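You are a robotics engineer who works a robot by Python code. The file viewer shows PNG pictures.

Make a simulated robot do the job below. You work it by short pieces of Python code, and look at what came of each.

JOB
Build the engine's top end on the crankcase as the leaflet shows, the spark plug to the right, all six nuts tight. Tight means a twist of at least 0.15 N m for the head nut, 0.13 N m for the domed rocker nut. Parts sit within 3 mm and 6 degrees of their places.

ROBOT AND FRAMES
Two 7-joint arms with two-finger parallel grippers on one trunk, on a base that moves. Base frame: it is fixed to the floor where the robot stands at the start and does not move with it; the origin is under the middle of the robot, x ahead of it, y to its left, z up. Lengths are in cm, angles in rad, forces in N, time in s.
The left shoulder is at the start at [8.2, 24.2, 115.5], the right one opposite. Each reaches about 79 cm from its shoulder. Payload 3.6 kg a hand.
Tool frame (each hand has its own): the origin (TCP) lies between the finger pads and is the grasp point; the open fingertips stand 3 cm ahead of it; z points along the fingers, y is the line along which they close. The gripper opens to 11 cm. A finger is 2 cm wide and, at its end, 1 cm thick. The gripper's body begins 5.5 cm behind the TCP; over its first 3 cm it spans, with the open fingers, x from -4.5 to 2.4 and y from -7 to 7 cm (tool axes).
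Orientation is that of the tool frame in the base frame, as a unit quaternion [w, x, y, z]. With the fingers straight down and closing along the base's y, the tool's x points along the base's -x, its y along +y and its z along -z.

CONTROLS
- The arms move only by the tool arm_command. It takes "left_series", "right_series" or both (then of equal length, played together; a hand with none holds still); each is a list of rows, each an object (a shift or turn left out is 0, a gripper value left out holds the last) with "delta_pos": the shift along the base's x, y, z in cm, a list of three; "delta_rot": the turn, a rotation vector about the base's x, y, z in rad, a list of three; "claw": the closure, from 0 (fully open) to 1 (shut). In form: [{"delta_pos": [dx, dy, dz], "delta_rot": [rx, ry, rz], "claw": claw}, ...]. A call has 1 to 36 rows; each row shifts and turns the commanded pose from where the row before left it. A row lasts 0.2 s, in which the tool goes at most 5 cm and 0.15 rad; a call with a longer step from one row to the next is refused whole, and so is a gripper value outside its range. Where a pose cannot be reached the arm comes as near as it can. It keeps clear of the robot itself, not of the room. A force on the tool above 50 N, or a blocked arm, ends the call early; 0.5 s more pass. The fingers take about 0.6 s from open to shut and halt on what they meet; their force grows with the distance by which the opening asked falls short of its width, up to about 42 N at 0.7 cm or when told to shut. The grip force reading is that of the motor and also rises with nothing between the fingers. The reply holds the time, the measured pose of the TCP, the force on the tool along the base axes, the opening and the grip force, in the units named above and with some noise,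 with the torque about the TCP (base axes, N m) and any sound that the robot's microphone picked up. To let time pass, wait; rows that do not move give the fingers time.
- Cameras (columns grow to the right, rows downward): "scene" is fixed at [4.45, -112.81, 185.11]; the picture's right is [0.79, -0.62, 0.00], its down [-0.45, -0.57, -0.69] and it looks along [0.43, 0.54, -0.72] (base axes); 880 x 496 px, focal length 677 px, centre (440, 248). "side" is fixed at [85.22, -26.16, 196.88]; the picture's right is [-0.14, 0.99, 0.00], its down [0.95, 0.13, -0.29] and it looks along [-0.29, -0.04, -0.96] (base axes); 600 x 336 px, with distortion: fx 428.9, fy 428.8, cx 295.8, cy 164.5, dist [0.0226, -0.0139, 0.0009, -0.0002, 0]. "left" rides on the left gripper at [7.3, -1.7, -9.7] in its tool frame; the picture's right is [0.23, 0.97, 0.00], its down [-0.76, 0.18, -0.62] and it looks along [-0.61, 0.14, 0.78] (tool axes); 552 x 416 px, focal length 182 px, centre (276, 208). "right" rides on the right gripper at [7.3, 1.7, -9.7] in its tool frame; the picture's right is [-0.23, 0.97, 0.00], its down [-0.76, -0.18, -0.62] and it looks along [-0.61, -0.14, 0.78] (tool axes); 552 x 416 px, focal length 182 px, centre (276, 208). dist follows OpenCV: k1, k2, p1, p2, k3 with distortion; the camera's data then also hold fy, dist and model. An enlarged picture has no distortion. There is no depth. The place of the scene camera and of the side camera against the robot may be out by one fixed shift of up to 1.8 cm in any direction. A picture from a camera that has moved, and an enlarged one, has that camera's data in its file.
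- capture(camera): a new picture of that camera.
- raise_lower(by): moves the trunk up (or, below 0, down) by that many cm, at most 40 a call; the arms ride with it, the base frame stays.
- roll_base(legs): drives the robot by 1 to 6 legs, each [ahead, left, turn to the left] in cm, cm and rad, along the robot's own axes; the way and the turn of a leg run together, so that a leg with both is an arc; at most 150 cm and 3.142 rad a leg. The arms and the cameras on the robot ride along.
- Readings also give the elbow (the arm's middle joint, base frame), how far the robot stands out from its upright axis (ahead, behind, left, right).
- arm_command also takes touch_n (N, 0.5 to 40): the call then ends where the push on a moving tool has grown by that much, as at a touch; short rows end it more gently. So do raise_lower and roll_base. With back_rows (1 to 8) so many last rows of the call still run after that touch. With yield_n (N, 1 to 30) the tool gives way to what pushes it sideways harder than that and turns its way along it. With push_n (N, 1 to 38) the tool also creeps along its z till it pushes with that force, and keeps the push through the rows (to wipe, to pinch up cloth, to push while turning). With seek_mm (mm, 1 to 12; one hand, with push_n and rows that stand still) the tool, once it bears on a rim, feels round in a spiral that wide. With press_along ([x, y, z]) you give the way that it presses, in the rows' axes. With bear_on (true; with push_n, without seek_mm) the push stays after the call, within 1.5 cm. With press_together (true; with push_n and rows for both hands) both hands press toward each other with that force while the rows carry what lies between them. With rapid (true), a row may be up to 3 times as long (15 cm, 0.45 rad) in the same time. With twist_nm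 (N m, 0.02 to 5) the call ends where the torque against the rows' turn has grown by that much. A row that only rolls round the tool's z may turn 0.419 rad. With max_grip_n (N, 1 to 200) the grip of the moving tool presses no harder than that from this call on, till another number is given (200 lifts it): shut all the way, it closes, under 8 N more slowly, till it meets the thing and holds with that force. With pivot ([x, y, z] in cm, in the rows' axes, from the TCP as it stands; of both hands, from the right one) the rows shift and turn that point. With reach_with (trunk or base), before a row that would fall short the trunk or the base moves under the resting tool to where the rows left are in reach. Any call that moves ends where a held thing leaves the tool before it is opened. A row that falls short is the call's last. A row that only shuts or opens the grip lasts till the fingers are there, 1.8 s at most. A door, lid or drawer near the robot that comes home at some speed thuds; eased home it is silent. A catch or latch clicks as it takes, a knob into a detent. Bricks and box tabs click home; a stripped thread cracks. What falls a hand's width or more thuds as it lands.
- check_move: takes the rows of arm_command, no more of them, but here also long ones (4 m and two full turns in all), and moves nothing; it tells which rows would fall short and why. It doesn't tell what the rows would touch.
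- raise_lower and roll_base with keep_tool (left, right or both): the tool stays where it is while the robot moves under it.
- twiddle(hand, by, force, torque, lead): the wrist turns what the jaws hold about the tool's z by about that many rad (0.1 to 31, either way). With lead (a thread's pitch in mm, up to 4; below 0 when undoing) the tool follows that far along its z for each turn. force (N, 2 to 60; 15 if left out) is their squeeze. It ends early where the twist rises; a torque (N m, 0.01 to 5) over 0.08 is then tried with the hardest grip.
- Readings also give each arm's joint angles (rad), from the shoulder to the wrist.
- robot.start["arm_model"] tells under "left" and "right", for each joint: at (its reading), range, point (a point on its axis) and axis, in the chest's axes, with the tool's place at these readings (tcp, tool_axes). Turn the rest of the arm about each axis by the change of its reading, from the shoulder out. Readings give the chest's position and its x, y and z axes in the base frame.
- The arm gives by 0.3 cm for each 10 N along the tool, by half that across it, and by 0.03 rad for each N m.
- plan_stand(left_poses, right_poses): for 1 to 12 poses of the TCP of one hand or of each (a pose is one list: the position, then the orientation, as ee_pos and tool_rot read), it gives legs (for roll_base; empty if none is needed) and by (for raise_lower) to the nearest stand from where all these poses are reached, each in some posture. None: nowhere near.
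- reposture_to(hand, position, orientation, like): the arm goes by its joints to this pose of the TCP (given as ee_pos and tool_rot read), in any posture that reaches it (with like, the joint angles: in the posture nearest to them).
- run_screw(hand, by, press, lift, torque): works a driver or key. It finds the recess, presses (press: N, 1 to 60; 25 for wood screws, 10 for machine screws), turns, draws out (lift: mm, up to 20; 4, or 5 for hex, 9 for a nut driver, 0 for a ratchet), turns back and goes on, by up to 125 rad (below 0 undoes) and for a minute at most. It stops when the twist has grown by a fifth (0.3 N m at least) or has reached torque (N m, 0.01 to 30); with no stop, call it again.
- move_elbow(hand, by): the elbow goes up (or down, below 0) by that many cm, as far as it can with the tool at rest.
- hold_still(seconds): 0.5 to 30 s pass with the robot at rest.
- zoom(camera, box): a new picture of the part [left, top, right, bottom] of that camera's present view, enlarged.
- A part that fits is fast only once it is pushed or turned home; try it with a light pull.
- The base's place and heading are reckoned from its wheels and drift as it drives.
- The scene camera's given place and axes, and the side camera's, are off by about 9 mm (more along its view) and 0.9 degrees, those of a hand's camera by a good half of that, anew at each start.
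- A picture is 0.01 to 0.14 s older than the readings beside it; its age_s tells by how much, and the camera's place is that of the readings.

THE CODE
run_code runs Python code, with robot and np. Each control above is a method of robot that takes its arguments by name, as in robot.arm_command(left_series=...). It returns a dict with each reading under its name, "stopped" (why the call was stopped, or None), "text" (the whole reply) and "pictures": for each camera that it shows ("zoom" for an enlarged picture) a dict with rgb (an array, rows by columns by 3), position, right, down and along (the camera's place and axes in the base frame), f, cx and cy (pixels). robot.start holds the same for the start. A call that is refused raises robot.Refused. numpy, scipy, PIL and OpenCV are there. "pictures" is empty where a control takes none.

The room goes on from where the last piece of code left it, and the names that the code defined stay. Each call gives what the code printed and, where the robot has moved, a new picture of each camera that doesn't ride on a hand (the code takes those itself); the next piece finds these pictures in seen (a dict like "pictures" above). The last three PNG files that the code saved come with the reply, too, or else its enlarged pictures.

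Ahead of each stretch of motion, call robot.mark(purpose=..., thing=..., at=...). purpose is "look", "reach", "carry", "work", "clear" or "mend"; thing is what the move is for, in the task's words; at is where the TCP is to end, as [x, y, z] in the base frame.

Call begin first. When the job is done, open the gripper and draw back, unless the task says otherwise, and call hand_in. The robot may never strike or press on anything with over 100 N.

Request:
begin()

```text
The code runs in /workdir/runs/start0.
time: 0.0
left_ee_pos: [41.06, -1.87, 123.02]
left_tool_rot: [0.001, -0.001, 1.0, 0.001]
left_force: [0.4, -0.2, -1.5]
left_moment: [-0.02, -0.03, 0.02]
left_gripper_width: 11.0
left_grasp_force: 0.1
left_joint angles: [2.456, 0.117, -1.611, 1.403, -1.618, 2.138, -2.555]
left_elbow: [31.87, 24.89, 135.84]
right_ee_pos: [29.6, -37.13, 114.12]
right_tool_rot: [0.0, -0.001, 1.0, 0.001]
right_force: [-0.2, -0.6, 0.5]
right_moment: [-0.01, 0.03, -0.01]
right_gripper_width: 11.02
right_grasp_force: 0.1
right_joint angles: [0.562, 2.424, -0.161, 2.276, 2.861, -1.581, 0.819]
right_elbow: [1.84, -44.84, 138.25]
trunk travel left (down, up): [-27.2, 49.1]
robot x, y, heading: [-0.14, 0.28, 0.0]
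stands out: [46.9, 27.0, 30.9, 52.6]
chest position: [6.39, -0.05, 115.89]
chest axes: [[0.9847, 0.0, -0.1745], [0.0, 1.0, 0.0002], [0.1745, -0.0002, 0.9847]]
at 0 s; pictures: scene, side
```

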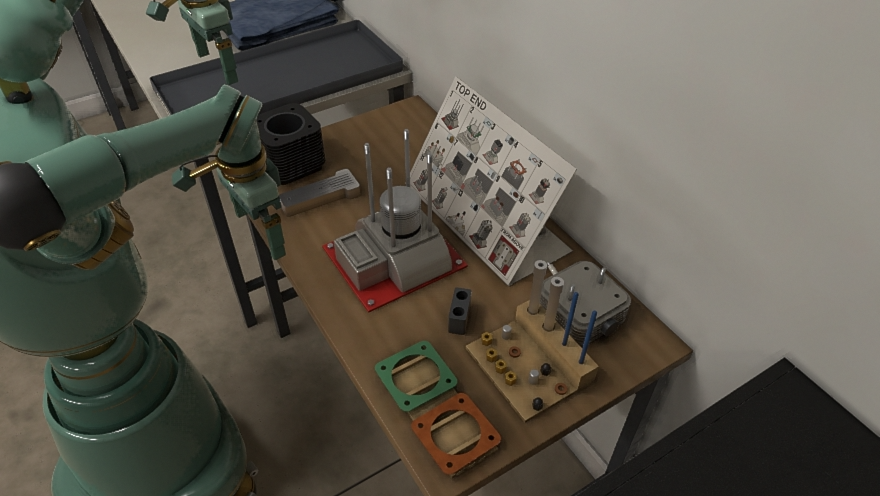

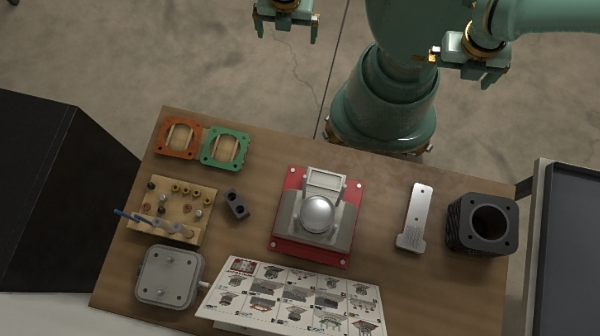

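```python
from PIL import Image
import cv2
def save(p,name,scale=1):
    im=Image.fromarray(p['rgb'] if isinstance(p,dict) else p)
    if scale!=1: im=im.resize((int(im.width*scale),int(im.height*scale)),Image.LANCZOS)
    im.save(name)
r=robot.zoom(camera='scene',box=[400,65,590,295]); print(r['text']); save(r['pictures']['zoom'],'a.png')
print({k:v for k,v in r['pictures']['zoom'].items() if k!='rgb'}, r['pictures']['zoom']['rgb'].shape)
r=robot.zoom(camera='side',box=[190,245,395,336]); print(r['text']); save(r['pictures']['zoom'],'b.png')
print(robot.start.keys())
print(robot.start['arm_model'])
for c in robot.start['pictures']: print(c,{k:v for k,v in robot.start['pictures'][c].items() if k!='rgb'})
```

```text
2.16 times; it has an f, cx and cy of its own
{'position': array([   4.45, -112.81,  185.11]), 'right': array([ 0.785 , -0.6195,  0.    ]), 'down': array([-0.4464, -0.5656, -0.6934]), 'along': array([ 0.4295,  0.5443, -0.7206]), 'f': 1459.7, 'cx': 321.4, 'cy': 394.6, 'age_s': 0.03} (496, 880, 3)
2.93 times; it has an f, cx and cy of its own
dict_keys(['stopped', 'text', 'time', 'left_ee_pos', 'left_tool_rot', 'left_force', 'left_moment', 'left_gripper_width', 'left_grasp_force', 'left_joint angles', 'left_elbow', 'right_ee_pos', 'right_tool_rot', 'right_force', 'right_moment', 'right_gripper_width', 'right_grasp_force', 'right_joint angles', 'right_elbow', 'trunk travel left (down, up)', 'robot x, y, heading', 'stands out', 'chest position', 'chest axes', 'pictures', 'arm_model'])
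{'left': {'at': [2.4555, 0.11676, -1.61181, 1.40255, -1.61792, 2.13768, -2.55481], 'range': [[-1.15192, 2.96706], [-0.40143, 2.56563], [-2.56563, 2.56563], [0.03491, 2.51327], [-2.86234, 2.86234], [-2.86234, 2.86234], [-3.00197, 3.00197]], 'point': [[1.95, 17.39, 0.02], [1.95, 24.19, 0.02], [7.83, 25.28, 7.21], [21.88, 24.94, 24.19], [25.56, 16.92, 28.14], [29.66, -1.86, 31.9], [30.62, -1.86, 26.48]], 'axis': [[0.0, -1.0, 0.0002], [-0.774, 0.0001, 0.6332], [-0.6289, -0.1166, -0.7687], [0.7703, 0.0406, -0.6364], [-0.2092, 0.9588, -0.1921], [0.3849, 0.7211, 0.5761], [-0.1746, 0.0001, 0.9847]], 'slides': [False, False, False, False, False, False, False], 'tcp': [32.97, -1.86, 13.19], 'tool_axes': [[-0.9847, 0.0002, -0.1746], [0.0002, 1.0, -0.0001], [0.1746, -0.0001, -0.9847]]}, 'right': {'at': [0.56182, 2.42409, -0.16092, 2.27521, 2.8599, -1.58092, 0.81786], 'range': [[-1.15192, 2.96706], [-0.40143, 2.56563], [-2.56563, 2.56563], [0.03491, 2.51327], [-2.86234, 2.86234], [-2.86234, 2.86234], [-3.00197, 3.00197]], 'point': [[1.95, -17.35, 0.02], [1.95, -24.15, 0.02], [-1.81, -30.3, 5.99], [-7.99, -45.01, 21.19], [1.46, -43.62, 22.7], [19.85, -37.09, 21.13], [20.81, -37.09, 15.72]], 'axis': [[0.0, -1.0, 0.0002], [-0.8461, -0.0001, -0.5331], [-0.4017, -0.6573, 0.6376], [-0.2104, 0.7439, 0.6343], [0.9393, 0.3338, -0.0798], [0.7101, -0.5912, -0.3825], [0.1744, 0.0005, -0.9847]], 'slides': [False, False, False, False, False, False, False], 'tcp': [23.17, -37.08, 2.42], 'tool_axes': [[-0.9847, -0.001, -0.1744], [-0.0011, 1.0, 0.0004], [0.1744, 0.0005, -0.9847]]}}
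scene {'position': array([   4.45, -112.81,  185.11]), 'right': array([ 0.785 , -0.6195,  0.    ]), 'down': array([-0.4464, -0.5656, -0.6934]), 'along': array([ 0.4295,  0.5443, -0.7206]), 'f': 676.9, 'cx': 440.0, 'cy': 248.0, 'age_s': 0.03}
right {'position': array([ 22.24, -35.42, 123.79]), 'right': array([ 2.273e-01,  9.738e-01, -4.000e-04]), 'down': array([ 0.7621, -0.1778,  0.6225]), 'along': array([ 0.6062, -0.1418, -0.7826]), 'f': 182.3, 'cx': 276.0, 'cy': 208.0, 'age_s': 0.036}
left {'position': array([ 33.81,  -3.69, 132.64]), 'right': array([-2.267e-01,  9.740e-01,  9.000e-04]), 'down': array([0.7622, 0.1768, 0.6228]), 'along': array([ 0.6063,  0.1418, -0.7824]), 'f': 182.3, 'cx': 276.0, 'cy': 208.0, 'age_s': 0.037}
side {'position': array([ 85.22, -26.16, 196.88]), 'right': array([-0.136 ,  0.9907,  0.    ]), 'down': array([ 0.947 ,  0.1301, -0.2936]), 'along': array([-0.2909, -0.0399, -0.9559]), 'f': 428.9, 'cx': 295.8, 'cy': 164.5, 'fy': 428.8, 'dist': array([ 0.0226, -0.0139,  0.0009, -0.0002,  0.    ]), 'model': 'radial', 'age_s': 0.036}
at 0 s; pictures: a.png, b.png
```

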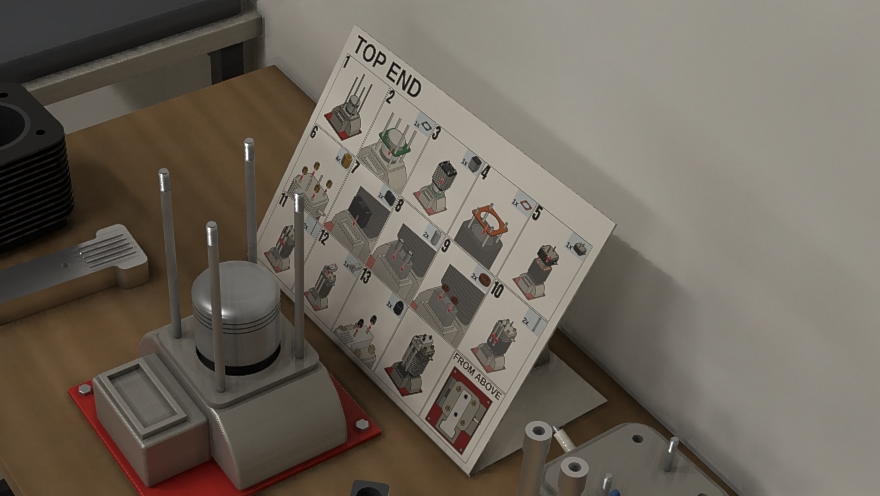

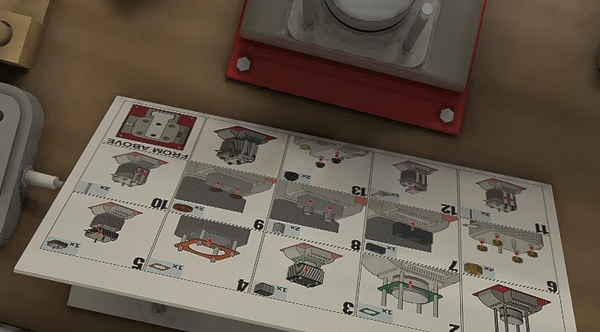

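```python
def zoom(cam,box):
    return robot.zoom(camera=cam,box=list(box))['pictures']['zoom']
def ray(p,u,v):
    if 'dist' in p:
        K=np.array([[p['f'],0,p['cx']],[0,p.get('fy',p['f']),p['cy']],[0,0,1]])
        x,y=cv2.undistortPoints(np.array([[[u,v]]],float),K,np.array(p['dist']))[0,0]
    else:
        x,y=(u-p['cx'])/p['f'],(v-p['cy'])/p['f']
    d=x*np.array(p['right'])+y*np.array(p['down'])+np.array(p['along'])
    return np.array(p['position'],float),d/np.linalg.norm(d)
def onz(p,u,v,z):
    o,d=ray(p,u,v); return o+d*(z-o[2])/d[2]
def proj(p,X):
    X=np.asarray(X,float); q=X-np.array(p['position'])
    a=q@np.array(p['right']); b=q@np.array(p['down']); c=q@np.array(p['along'])
    x,y=a/c,b/c
    if 'dist' in p:
        k1,k2,p1,p2,k3=p['dist']; r2=x*x+y*y; s=1+k1*r2+k2*r2*r2+k3*r2**3
        x,y=x*s+2*p1*x*y+p2*(r2+2*x*x), y*s+p1*(r2+2*y*y)+2*p2*x*y
    return np.stack([p['f']*x+p['cx'],p.get('fy',p['f'])*y+p['cy']],-1)
def tri(obs):
    A=np.zeros((3,3));b=np.zeros(3);rs=[]
    for p,u,v in obs:
        o,d=ray(p,u,v);M=np.eye(3)-np.outer(d,d);A+=M;b+=M@o;rs.append((M,o))
    X=np.linalg.solve(A,b)
    return X,[float(np.linalg.norm(M@(X-o))) for M,o in rs]
def mosaic(cam,box,s=6):
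    # stitched enlarged picture
    p=robot.capture(camera=cam)['pictures'][cam]
    H,W=p['rgb'].shape[:2]
    l,t,r,b=box
    out=np.zeros((int((b-t)*s),int((r-l)*s),3),np.uint8)
    q=dict(position=p['position'],right=p['right'],down=p['down'],along=p['along'],f=p['f']*s,cx=(p['cx']-l)*s,cy=(p['cy']-t)*s)
    w,h=W/s,H/s
    x=l
    while x<r:
        y=t
        while y<b:
            x0=min(x,W-w);y0=min(y,H-h)
            z=zoom(cam,[x0,y0,x0+w,y0+h])
            k=q['f']/z['f']
            M=np.array([[k,0,q['cx']-k*z['cx']],[0,k,q['cy']-k*z['cy']]])
            im=cv2.warpAffine(z['rgb'],M,out.shape[1::-1],flags=cv2.INTER_LINEAR)
            m=cv2.warpAffine(np.full(z['rgb'].shape[:2],255,np.uint8),M,out.shape[1::-1])>254
            out[m]=im[m]
            y+=h-3
        x+=w-3
    q['rgb']=out
    return q
L=mosaic('scene',[400,70,590,290])
src=np.float32([[(456-400)*6,(77-70)*6],[(577-400)*6,(169-70)*6],[(509-400)*6,(285-70)*6],[(408-400)*6,(177-70)*6]])
dst=np.float32([[20,20],[1780,20],[1780,1220],[20,1220]])
Hh=cv2.getPerspectiveTransform(src,dst)
lf=cv2.warpPerspective(L['rgb'],Hh,(1800,1240),flags=cv2.INTER_CUBIC)
save(lf,'a.png')
L2=mosaic('side',[190,245,395,336])
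save(np.rot90(L2['rgb'],2).copy(),'b.png',1.3)
```

```text
at 0 s; pictures: a.png, b.png
```

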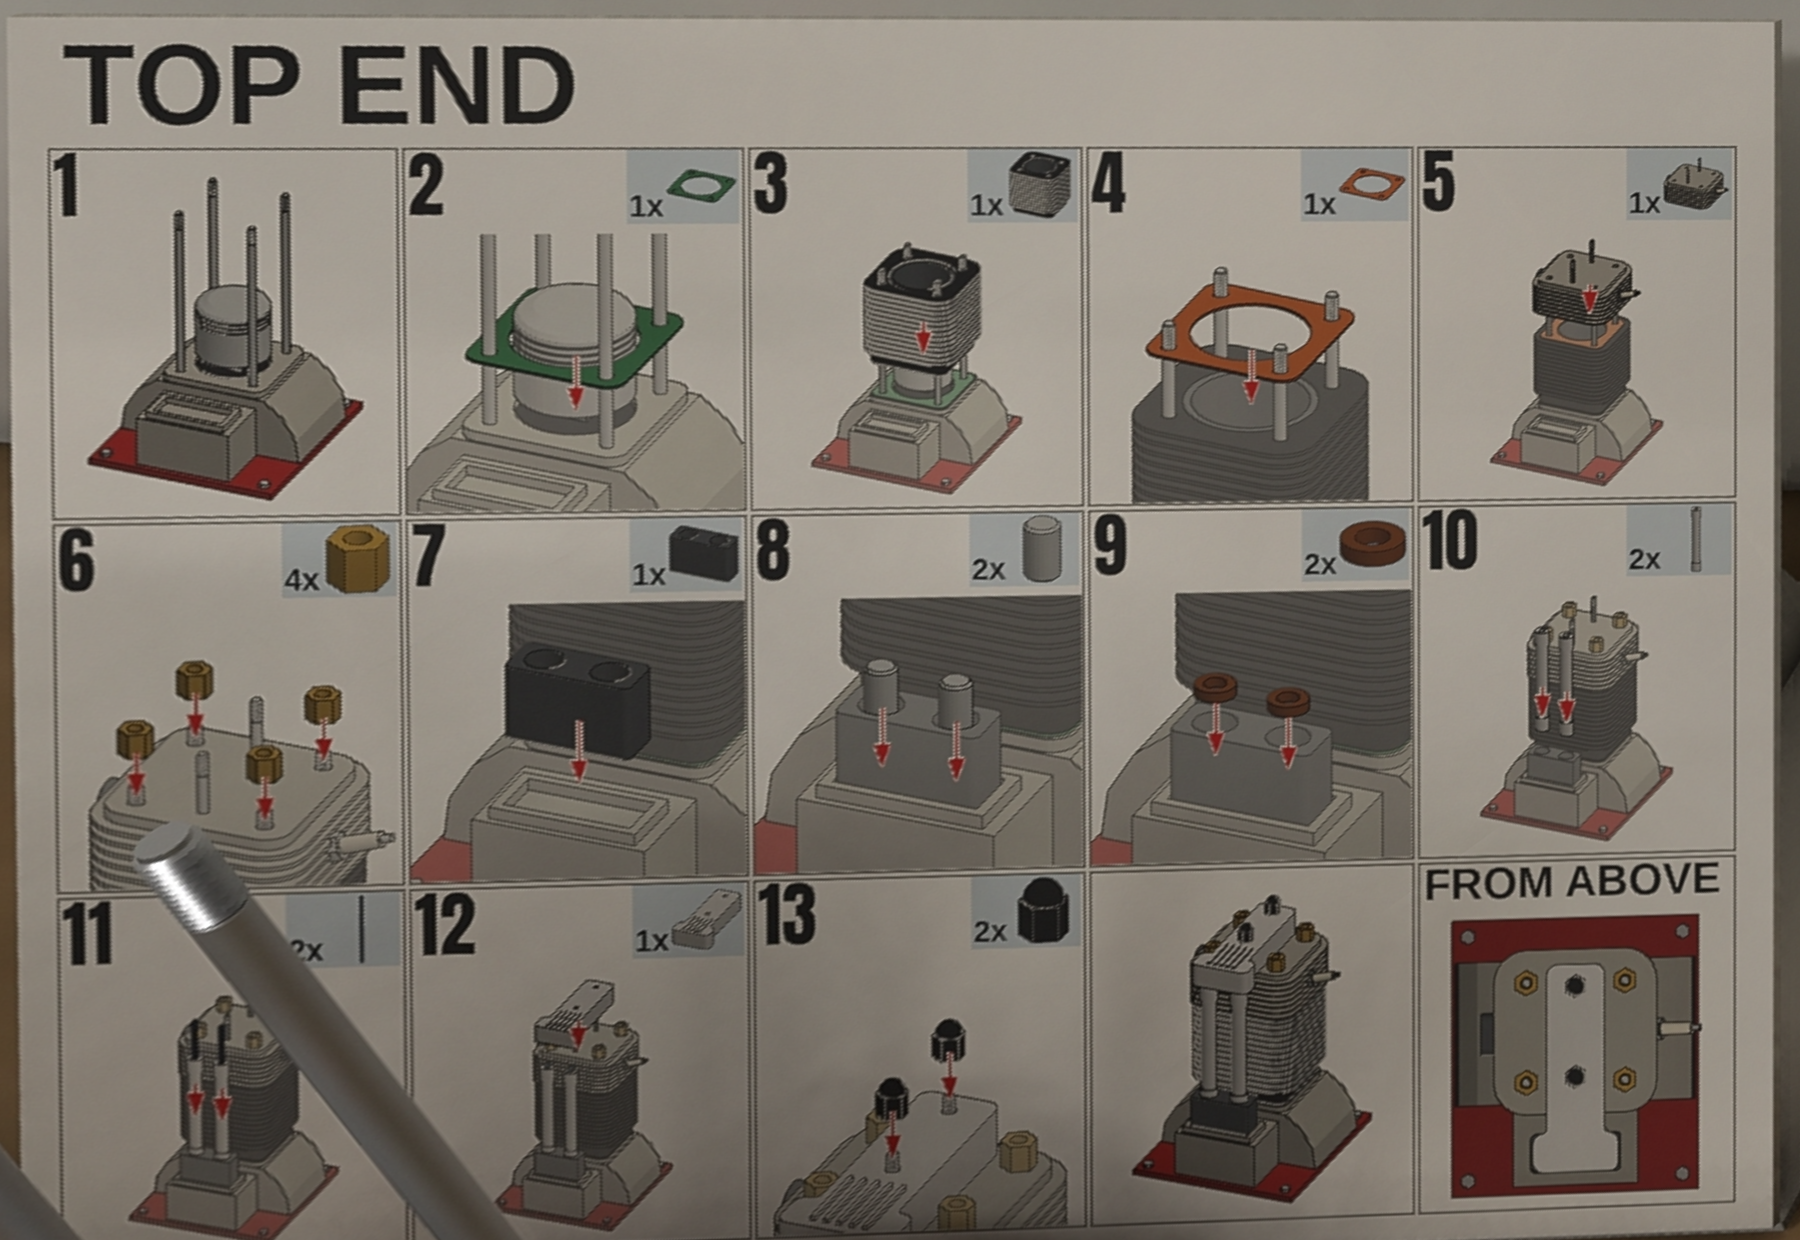

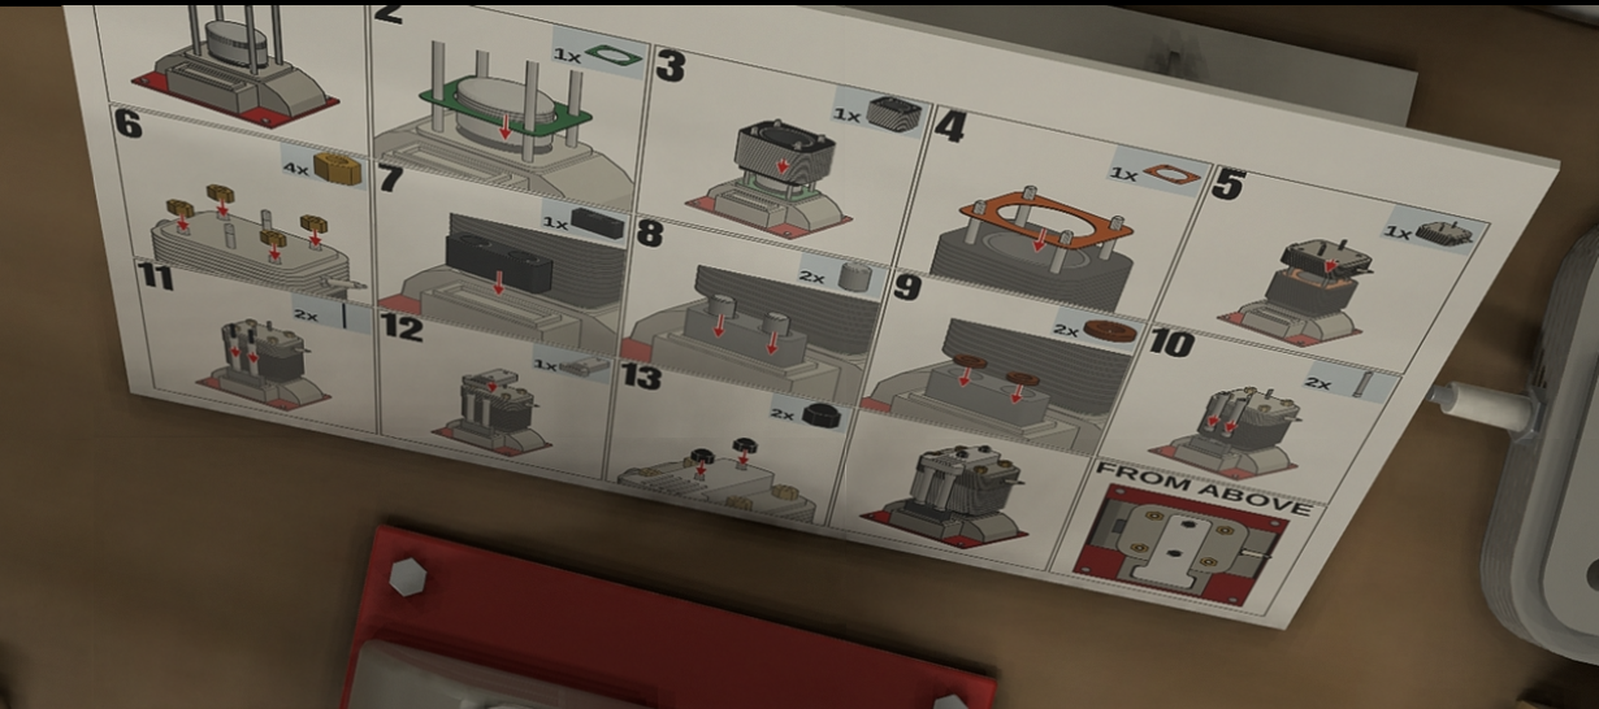

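```python
save(lf,'leaflet.png')
A=mosaic('scene',[360,240,650,490]); save(A,'a.png')
B=mosaic('side',[100,105,270,320]); save(B,'b.png')
```

```text
at 0 s; pictures: leaflet.png, a.png, b.png
```

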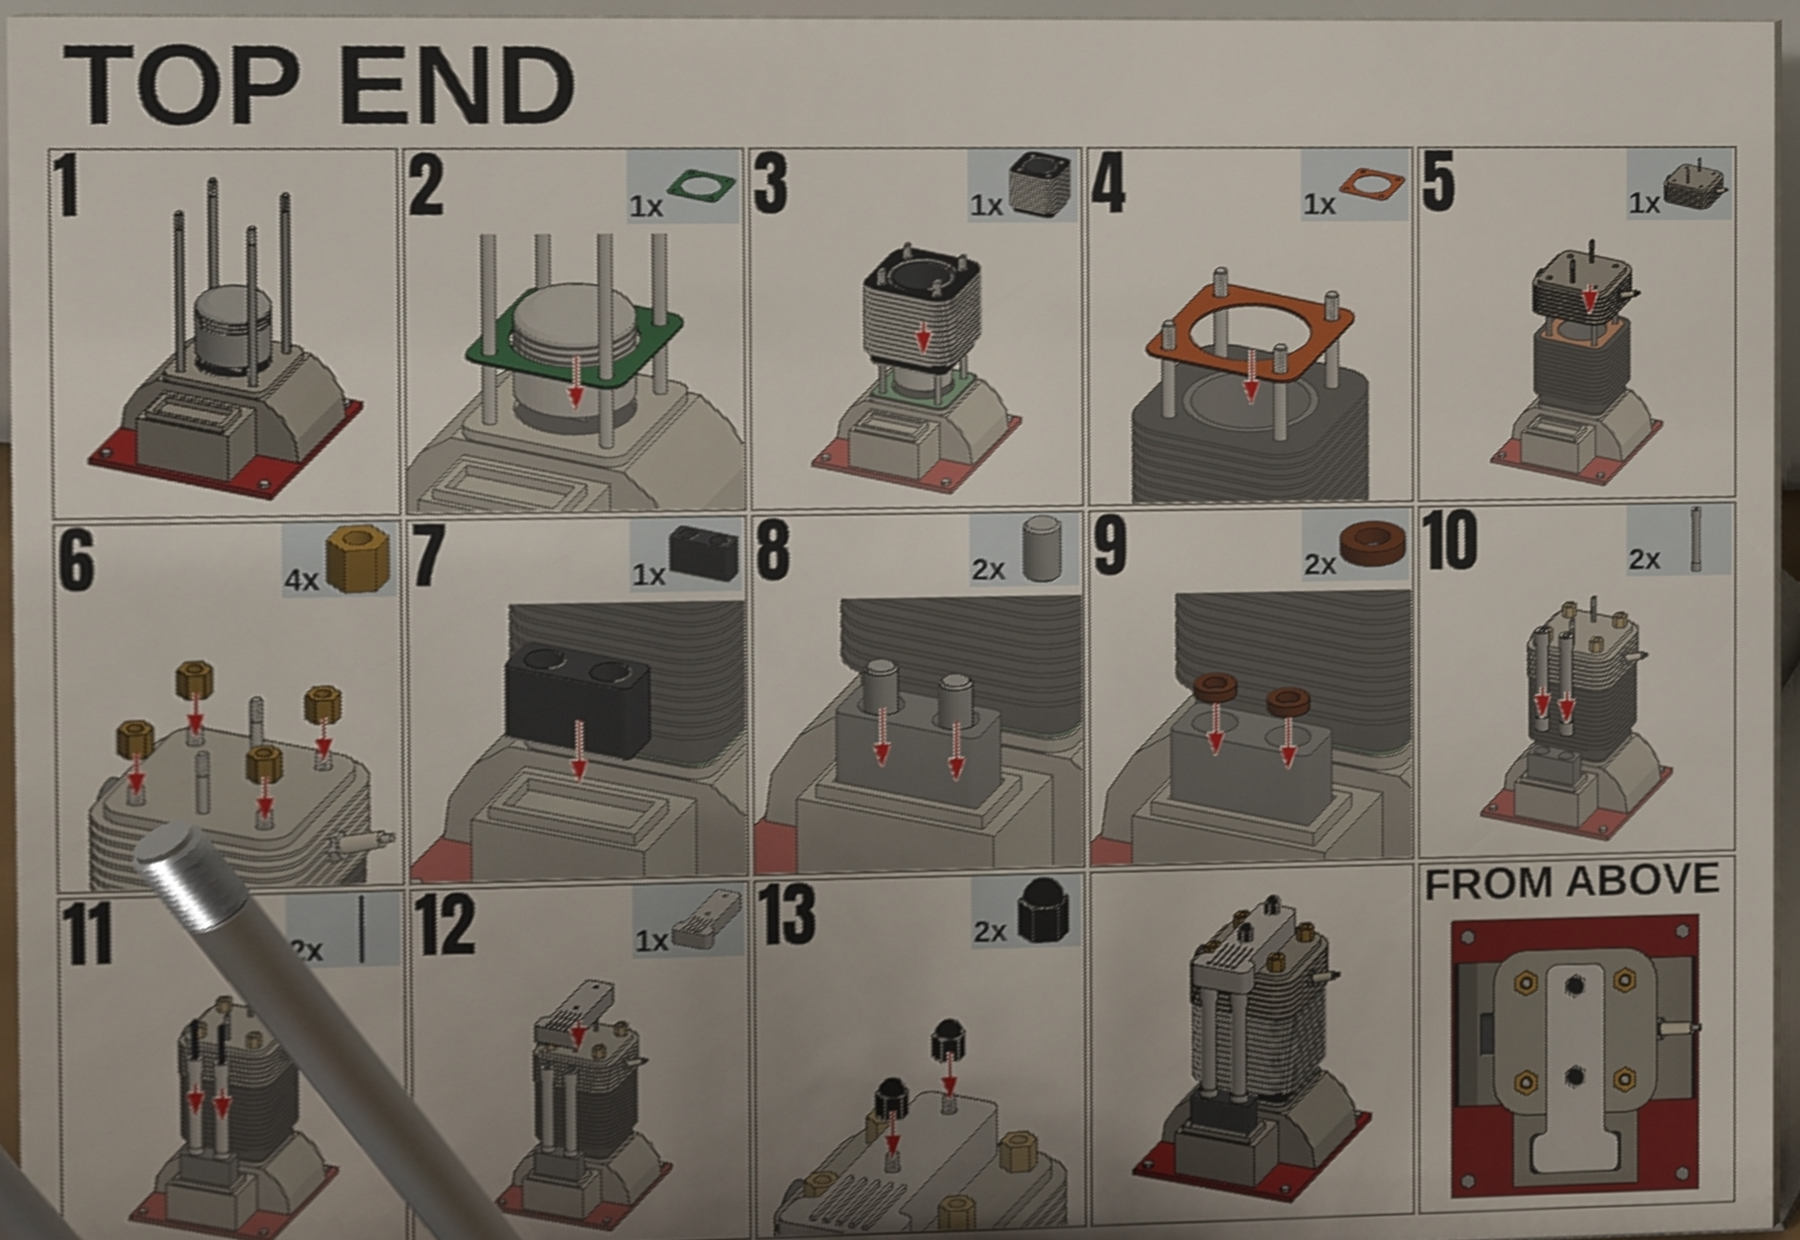

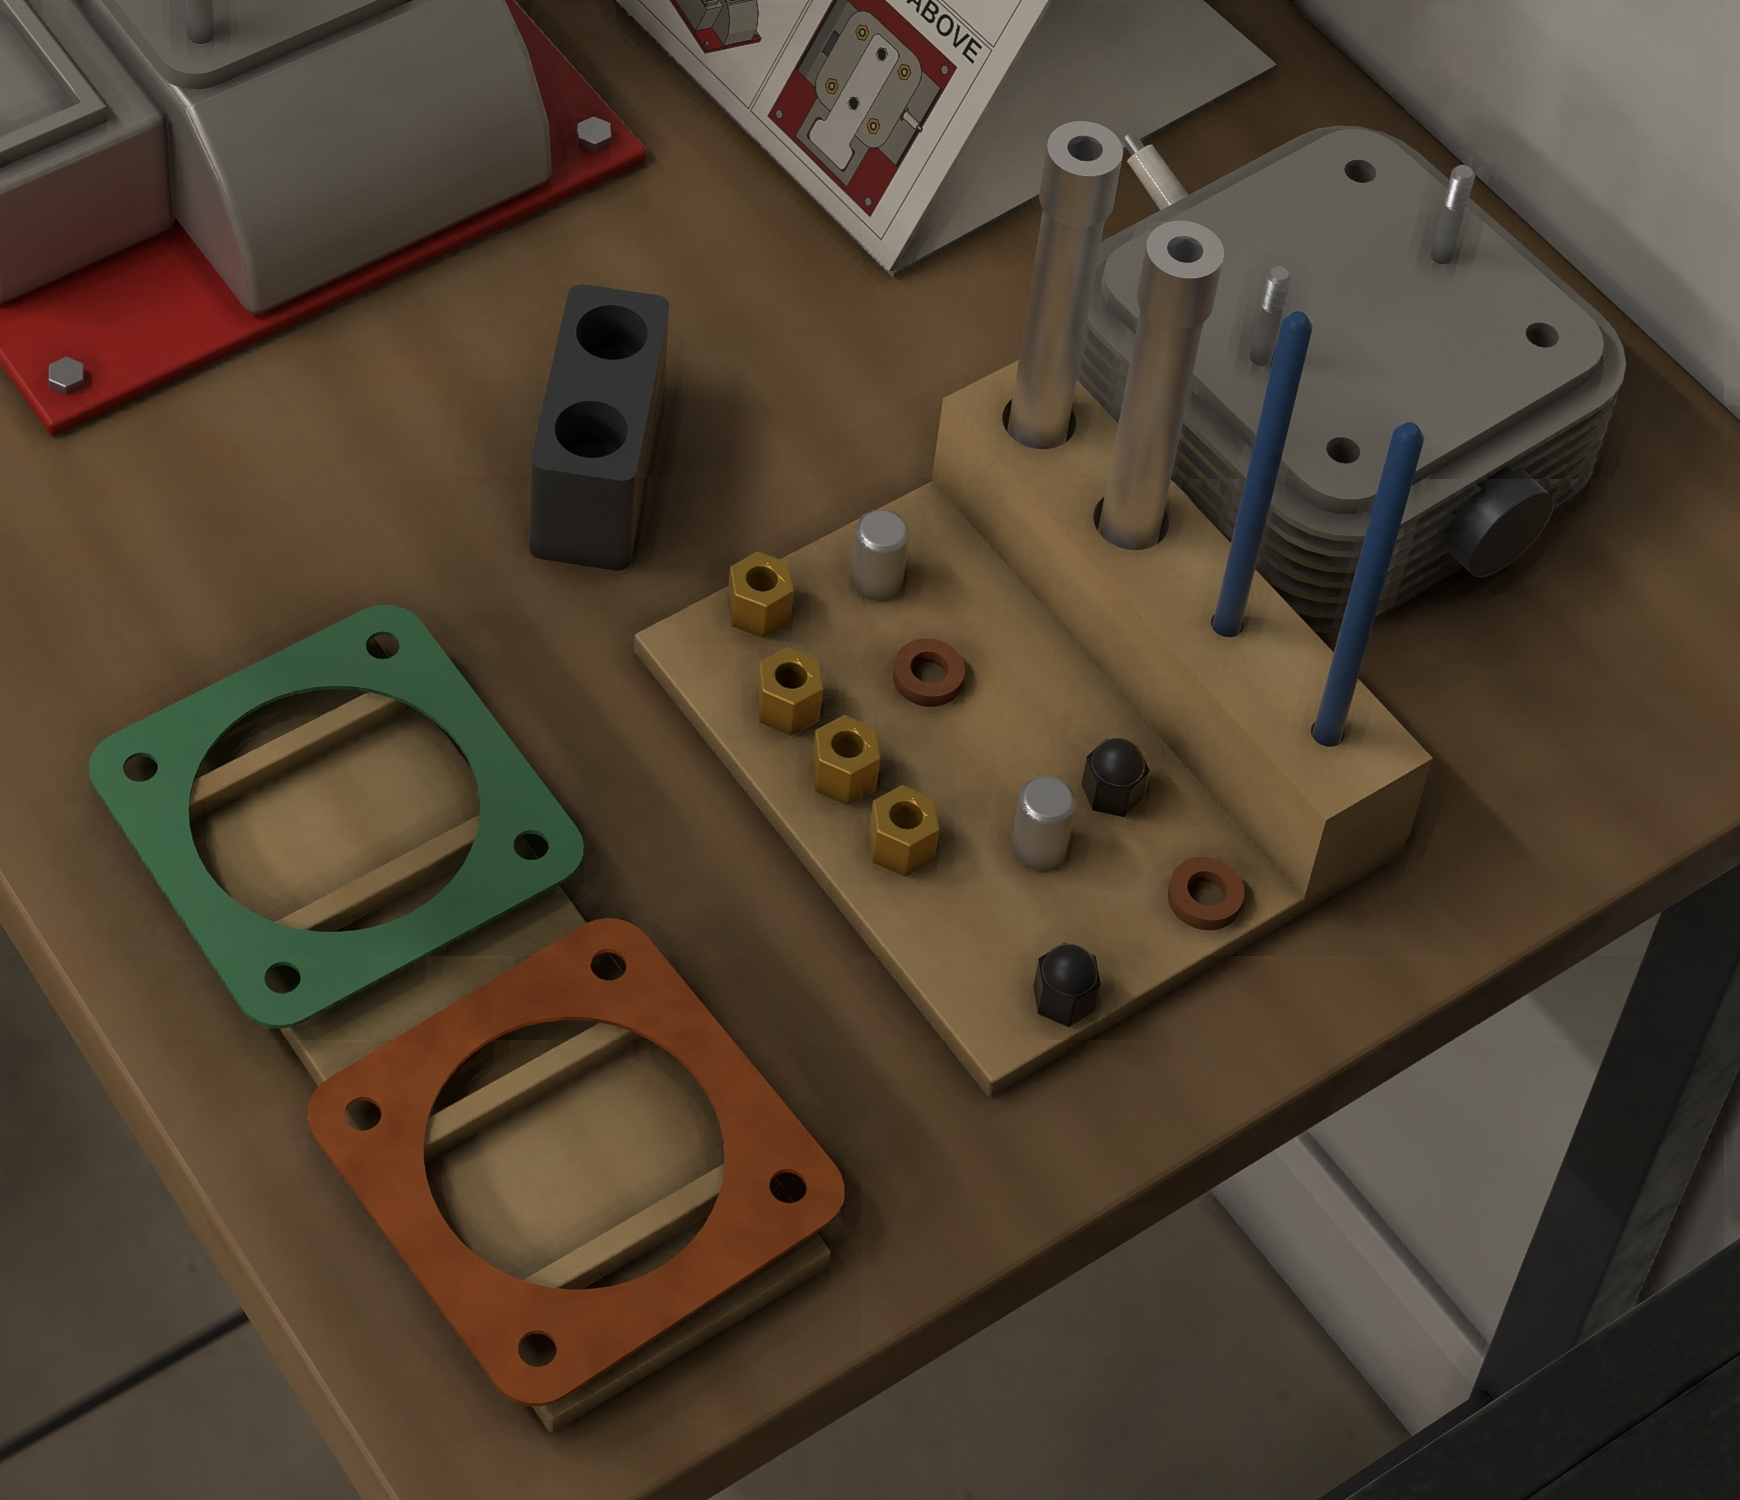

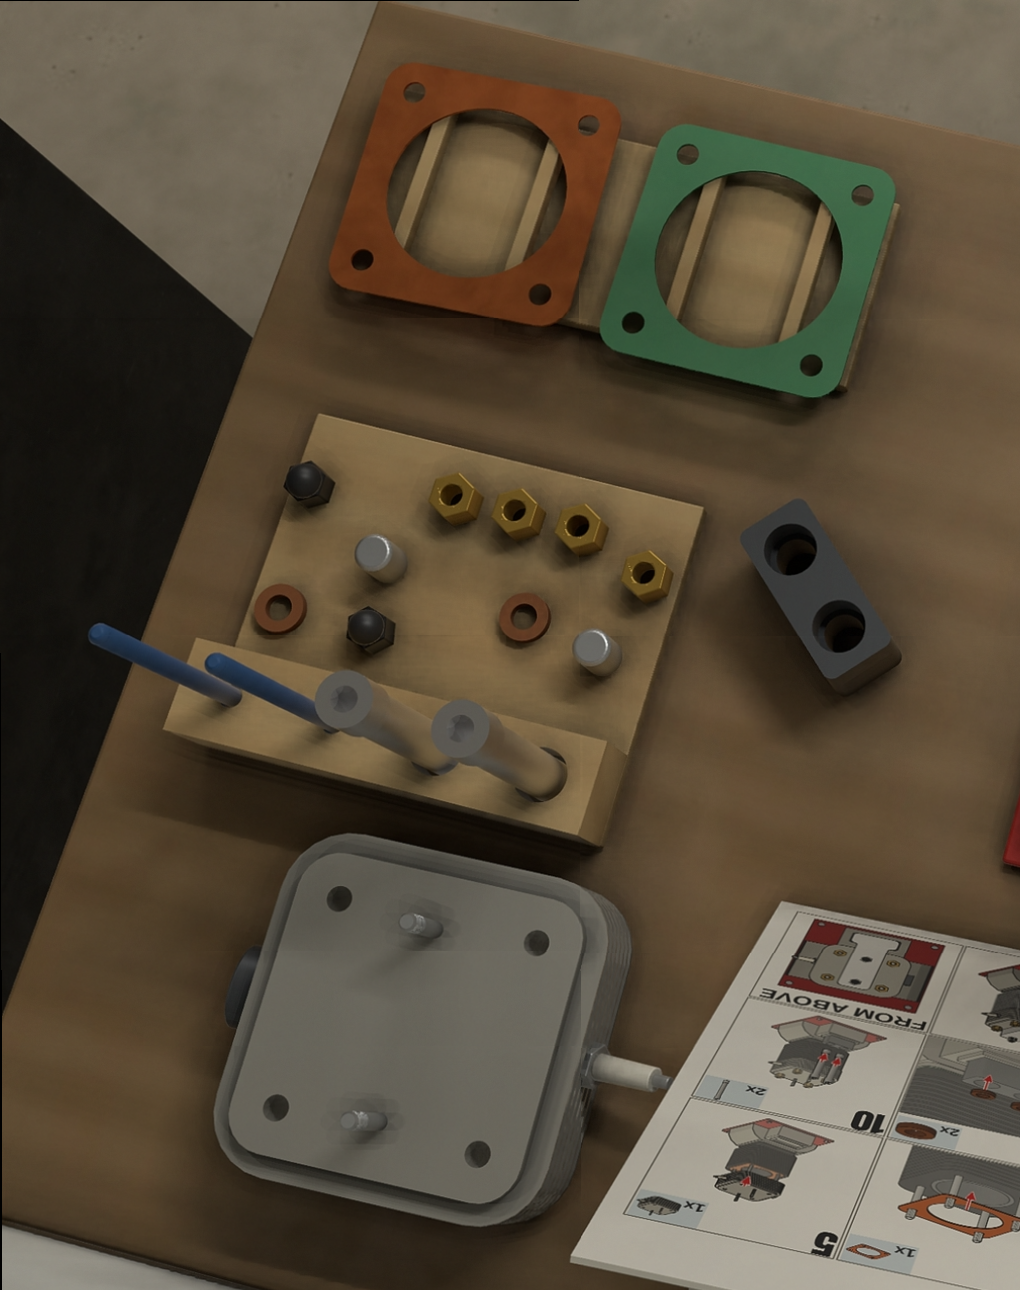

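```python
C=mosaic('scene',[240,90,480,320]); save(C,'a.png')
D=mosaic('side',[260,155,530,280]); save(D,'b.png')
hl=robot.capture(camera='left')['pictures']['left'];hr=robot.capture(camera='right')['pictures']['right']
save(np.hstack([hl['rgb'],hr['rgb']]),'c.png',1.6)
```

```text
at 0 s; pictures: a.png, b.png, c.png
```

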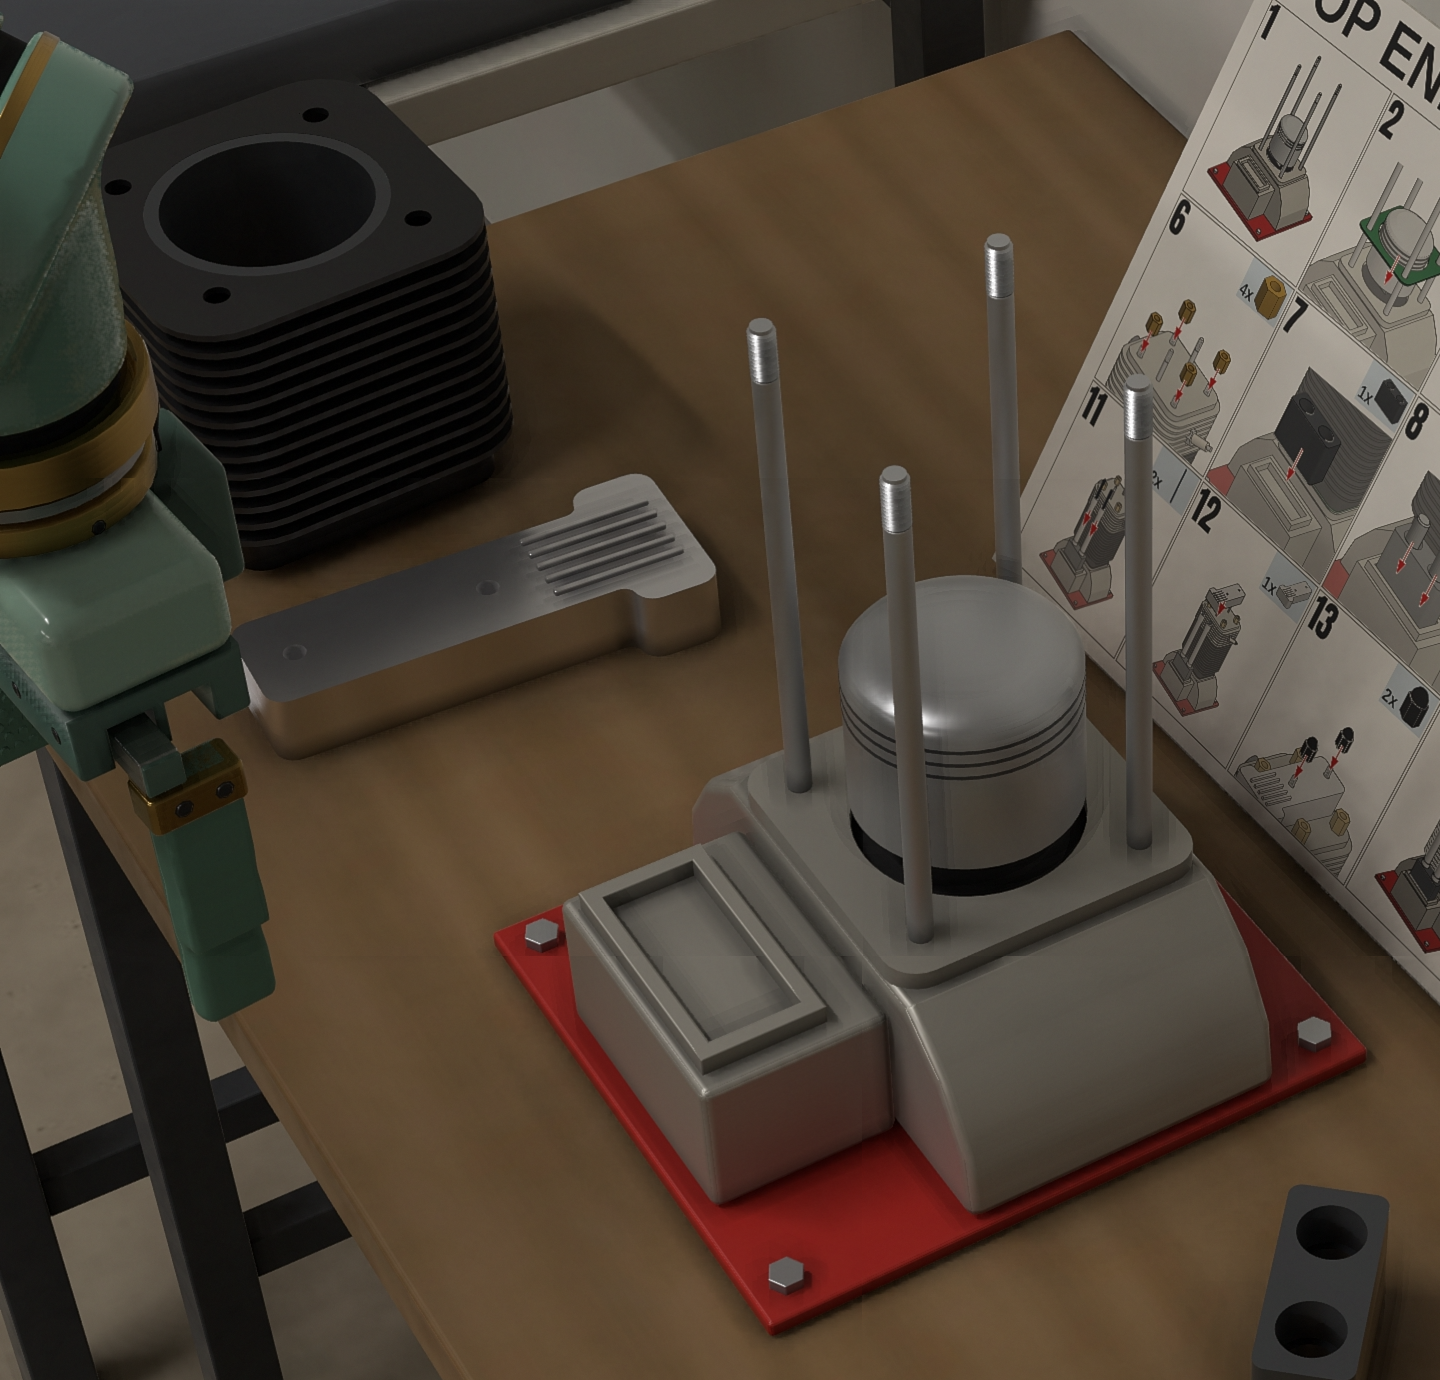

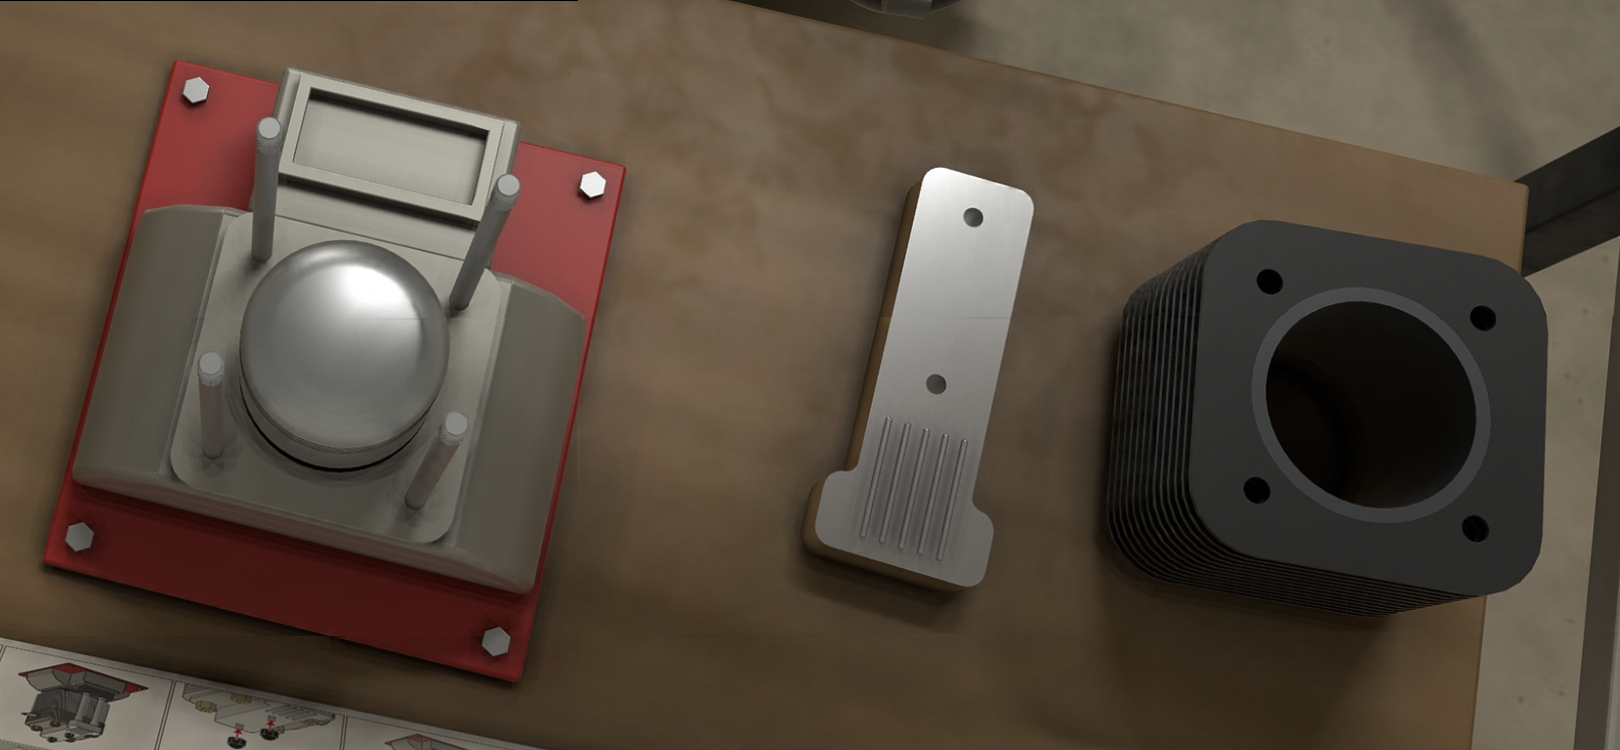

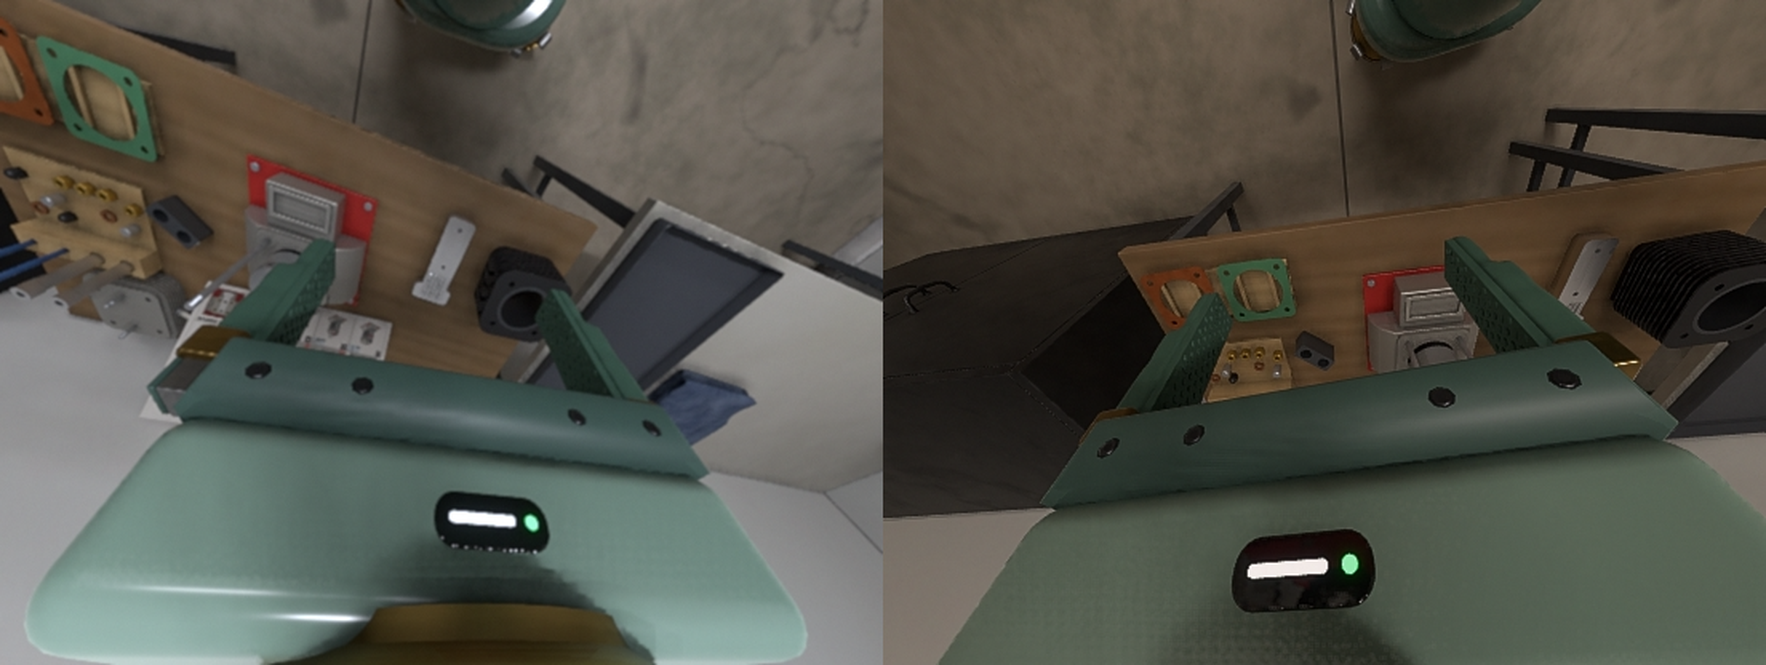

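```python
F={
'g_pp':[(A,382,645),(B,811,365)],'g_mp':[(A,140,767),(B,863,195)],'g_pm':[(A,531,845),(B,633,322)],'g_mm':[(A,283,977),(B,688,153)],
'o_pp':[(A,608,965),(B,540,294)],'o_mp':[(A,363,1113),(B,589,124)],'o_pm':[(A,788,1186),(B,362,260)],'o_mm':[(A,537,1349),(B,414,92)],
's_mp':[(C,761,326),(D,508,186)],'s_pp':[(C,998,241),(D,456,425)],'s_mm':[(C,895,474),(D,268,128)],'s_pm':[(C,1138,382),(D,211,364)],
'b_mp':[(C,118,187),(D,1483,318)],'b_pp':[(C,315,115),(D,1475,528)],'b_mm':[(C,217,295),(D,1269,282)],'b_pm':[(C,418,218),(D,1257,490)],
'h_pp':[(A,1360,171),(B,478,1154)],'h_pm':[(A,1542,335),(B,276,1107)],'h_mm':[(A,1343,450),(B,339,898)],
'hs_m':[(A,1277,274),(B,410,921)],'hs_p':[(A,1463,172),(B,351,1119)],
'bolt_mp':[(C,541,933),(D,593,185)],'bolt_mm':[(C,786,1272),(D,196,90)],'bolt_pm':[(C,1314,1031),(D,79,537)],
'r_m':[(C,294,652),(D,973,217)],'r_p':[(C,488,588),(D,936,384)],
'blk_p':[(A,611,332),(B,840,625)],'blk_m':[(A,591,429),(B,790,549)],
'n1':[(A,761,578),(B,644,573)],'n2':[(A,791,675),(B,578,526)],'n3':[(A,847,742),(B,515,511)],'n4':[(A,906,814),(B,452,495)],
't1':[(A,882,529),(B,593,648)],'t2':[(A,1046,799),(B,374,552)],
'w1':[(A,930,667),(B,524,616)],'w2':[(A,1207,887),(B,279,607)],
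'tube1':[(A,1085,148),(B,461,728)],'tube2':[(A,1185,249),(B,343,698)],
'rod1':[(A,1297,318),(B,213,661)],'rod2':[(A,1409,428),(B,97,632)],
'pk_mp':[(C,603,897),(D,489,130)],'pk_mm':[(C,708,1042),(D,311,88)],'pk_pp':[(C,693,860),(D,474,205)],'pk_pm':[(C,802,1004),(D,293,163)],
'tray_mp':[(A,635,635),(B,704,507)],'tray_mm':[(A,991,1082),(B,319,414)],'tray_tpm':[(A,1432,759),(B,163,729)],'tray_tmm':[(A,1326,820),(B,197,638)],'tray_tmp':[(A,943,398),(B,606,741)],
'sb_mm':[(C,919,935),(D,262,254)],'sb_mp':[(C,799,785),(D,460,302)],'sb_pm':[(C,1139,842),(D,213,451)],
}
P0={}
for k,o in F.items():
    X,e=tri(o);P0[k]=X;print(k,X.round(2),np.round(e,2))
```

```text
g_pp [ 50.82 -49.    74.73] [0.12 0.12]
g_mp [ 41.71 -48.01  74.87] [0.05 0.05]
g_pm [ 49.83 -58.14  74.84] [0.15 0.15]
g_mm [ 40.72 -57.16  75.05] [0.07 0.07]
o_pp [ 49.01 -63.02  74.85] [0.18 0.18]
o_mp [ 39.85 -62.43  75.1 ] [0.09 0.09]
o_pm [ 48.45 -72.16  74.94] [0.23 0.23]
o_mm [ 39.29 -71.58  75.12] [0.17 0.17]
s_mp [ 60.09 -18.51 102.21] [0.15 0.15]
s_pp [ 69.28 -19.41 101.98] [0.08 0.08]
s_mm [ 59.06 -27.77 102.37] [0.09 0.09]
s_pm [ 68.24 -28.65 102.11] [0.03 0.03]
b_mp [55.81 25.92 84.96] [0.41 0.41]
b_pp [65.04 25.66 84.71] [0.37 0.37]
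b_mm [55.43 16.58 85.03] [0.34 0.34]
b_pm [64.65 16.33 84.8 ] [0.31 0.31]
h_pp [ 89.4  -56.29  78.03] [0.38 0.38]
h_pm [ 88.63 -65.49  78.2 ] [0.43 0.43]
h_mm [ 79.41 -64.81  78.4 ] [0.37 0.37]
hs_m [ 80.18 -60.17  82.59] [0.33 0.33]
hs_p [ 88.59 -60.84  82.48] [0.36 0.36]
bolt_mp [ 51.7  -11.94  73.26] [0.11 0.11]
bolt_mm [ 49.55 -32.    73.62] [0.01 0.01]
bolt_pm [ 71.99 -34.37  73.12] [0.16 0.16]
r_m [51.41  6.18 75.16] [0.23 0.23]
r_p [59.75  4.92 74.91] [0.2 0.2]
blk_p [ 63.95 -44.9   77.24] [0.12 0.12]
blk_m [ 60.67 -47.86  77.35] [0.15 0.15]
n1 [ 62.3  -54.98  75.15] [0.21 0.21]
n2 [ 60.47 -58.58  75.23] [0.22 0.22]
n3 [ 60.14 -61.72  75.31] [0.25 0.25]
n4 [ 59.78 -64.92  75.32] [0.25 0.25]
t1 [ 66.35 -56.44  76.05] [0.23 0.23]
t2 [ 63.21 -67.68  76.25] [0.29 0.29]
w1 [ 64.95 -60.58  73.98] [0.24 0.24]
w2 [ 66.1  -72.33  74.11] [0.32 0.32]
tube1 [ 72.71 -57.27  91.34] [0.25 0.25]
tube2 [ 72.14 -62.28  91.46] [0.3 0.3]
rod1 [ 71.57 -67.22  93.23] [0.34 0.34]
rod2 [ 71.06 -72.15  93.3 ] [0.35 0.35]
pk_mp [ 51.57 -17.84  80.01] [0.13 0.13]
pk_mm [ 50.62 -26.35  80.1 ] [0.05 0.05]
pk_pp [ 55.25 -18.15  79.88] [0.14 0.14]
pk_pm [ 54.32 -26.73  79.92] [0.05 0.05]
tray_mp [ 58.34 -53.16  73.36] [0.16 0.16]
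tray_mm [ 56.22 -72.91  73.56] [0.29 0.29]
tray_tpm [ 72.97 -74.82  77.86] [0.39 0.39]
tray_tmm [ 68.63 -74.32  77.92] [0.34 0.34]
tray_tmp [ 70.78 -54.51  77.73] [0.27 0.27]
sb_mm [ 59.03 -27.53  81.05] [0.04 0.04]
sb_mp [ 60.06 -18.3   80.92] [0.04 0.04]
sb_pm [ 68.25 -28.5   80.82] [0.09 0.09]
at 0 s; pictures: none, as the robot has not moved
```

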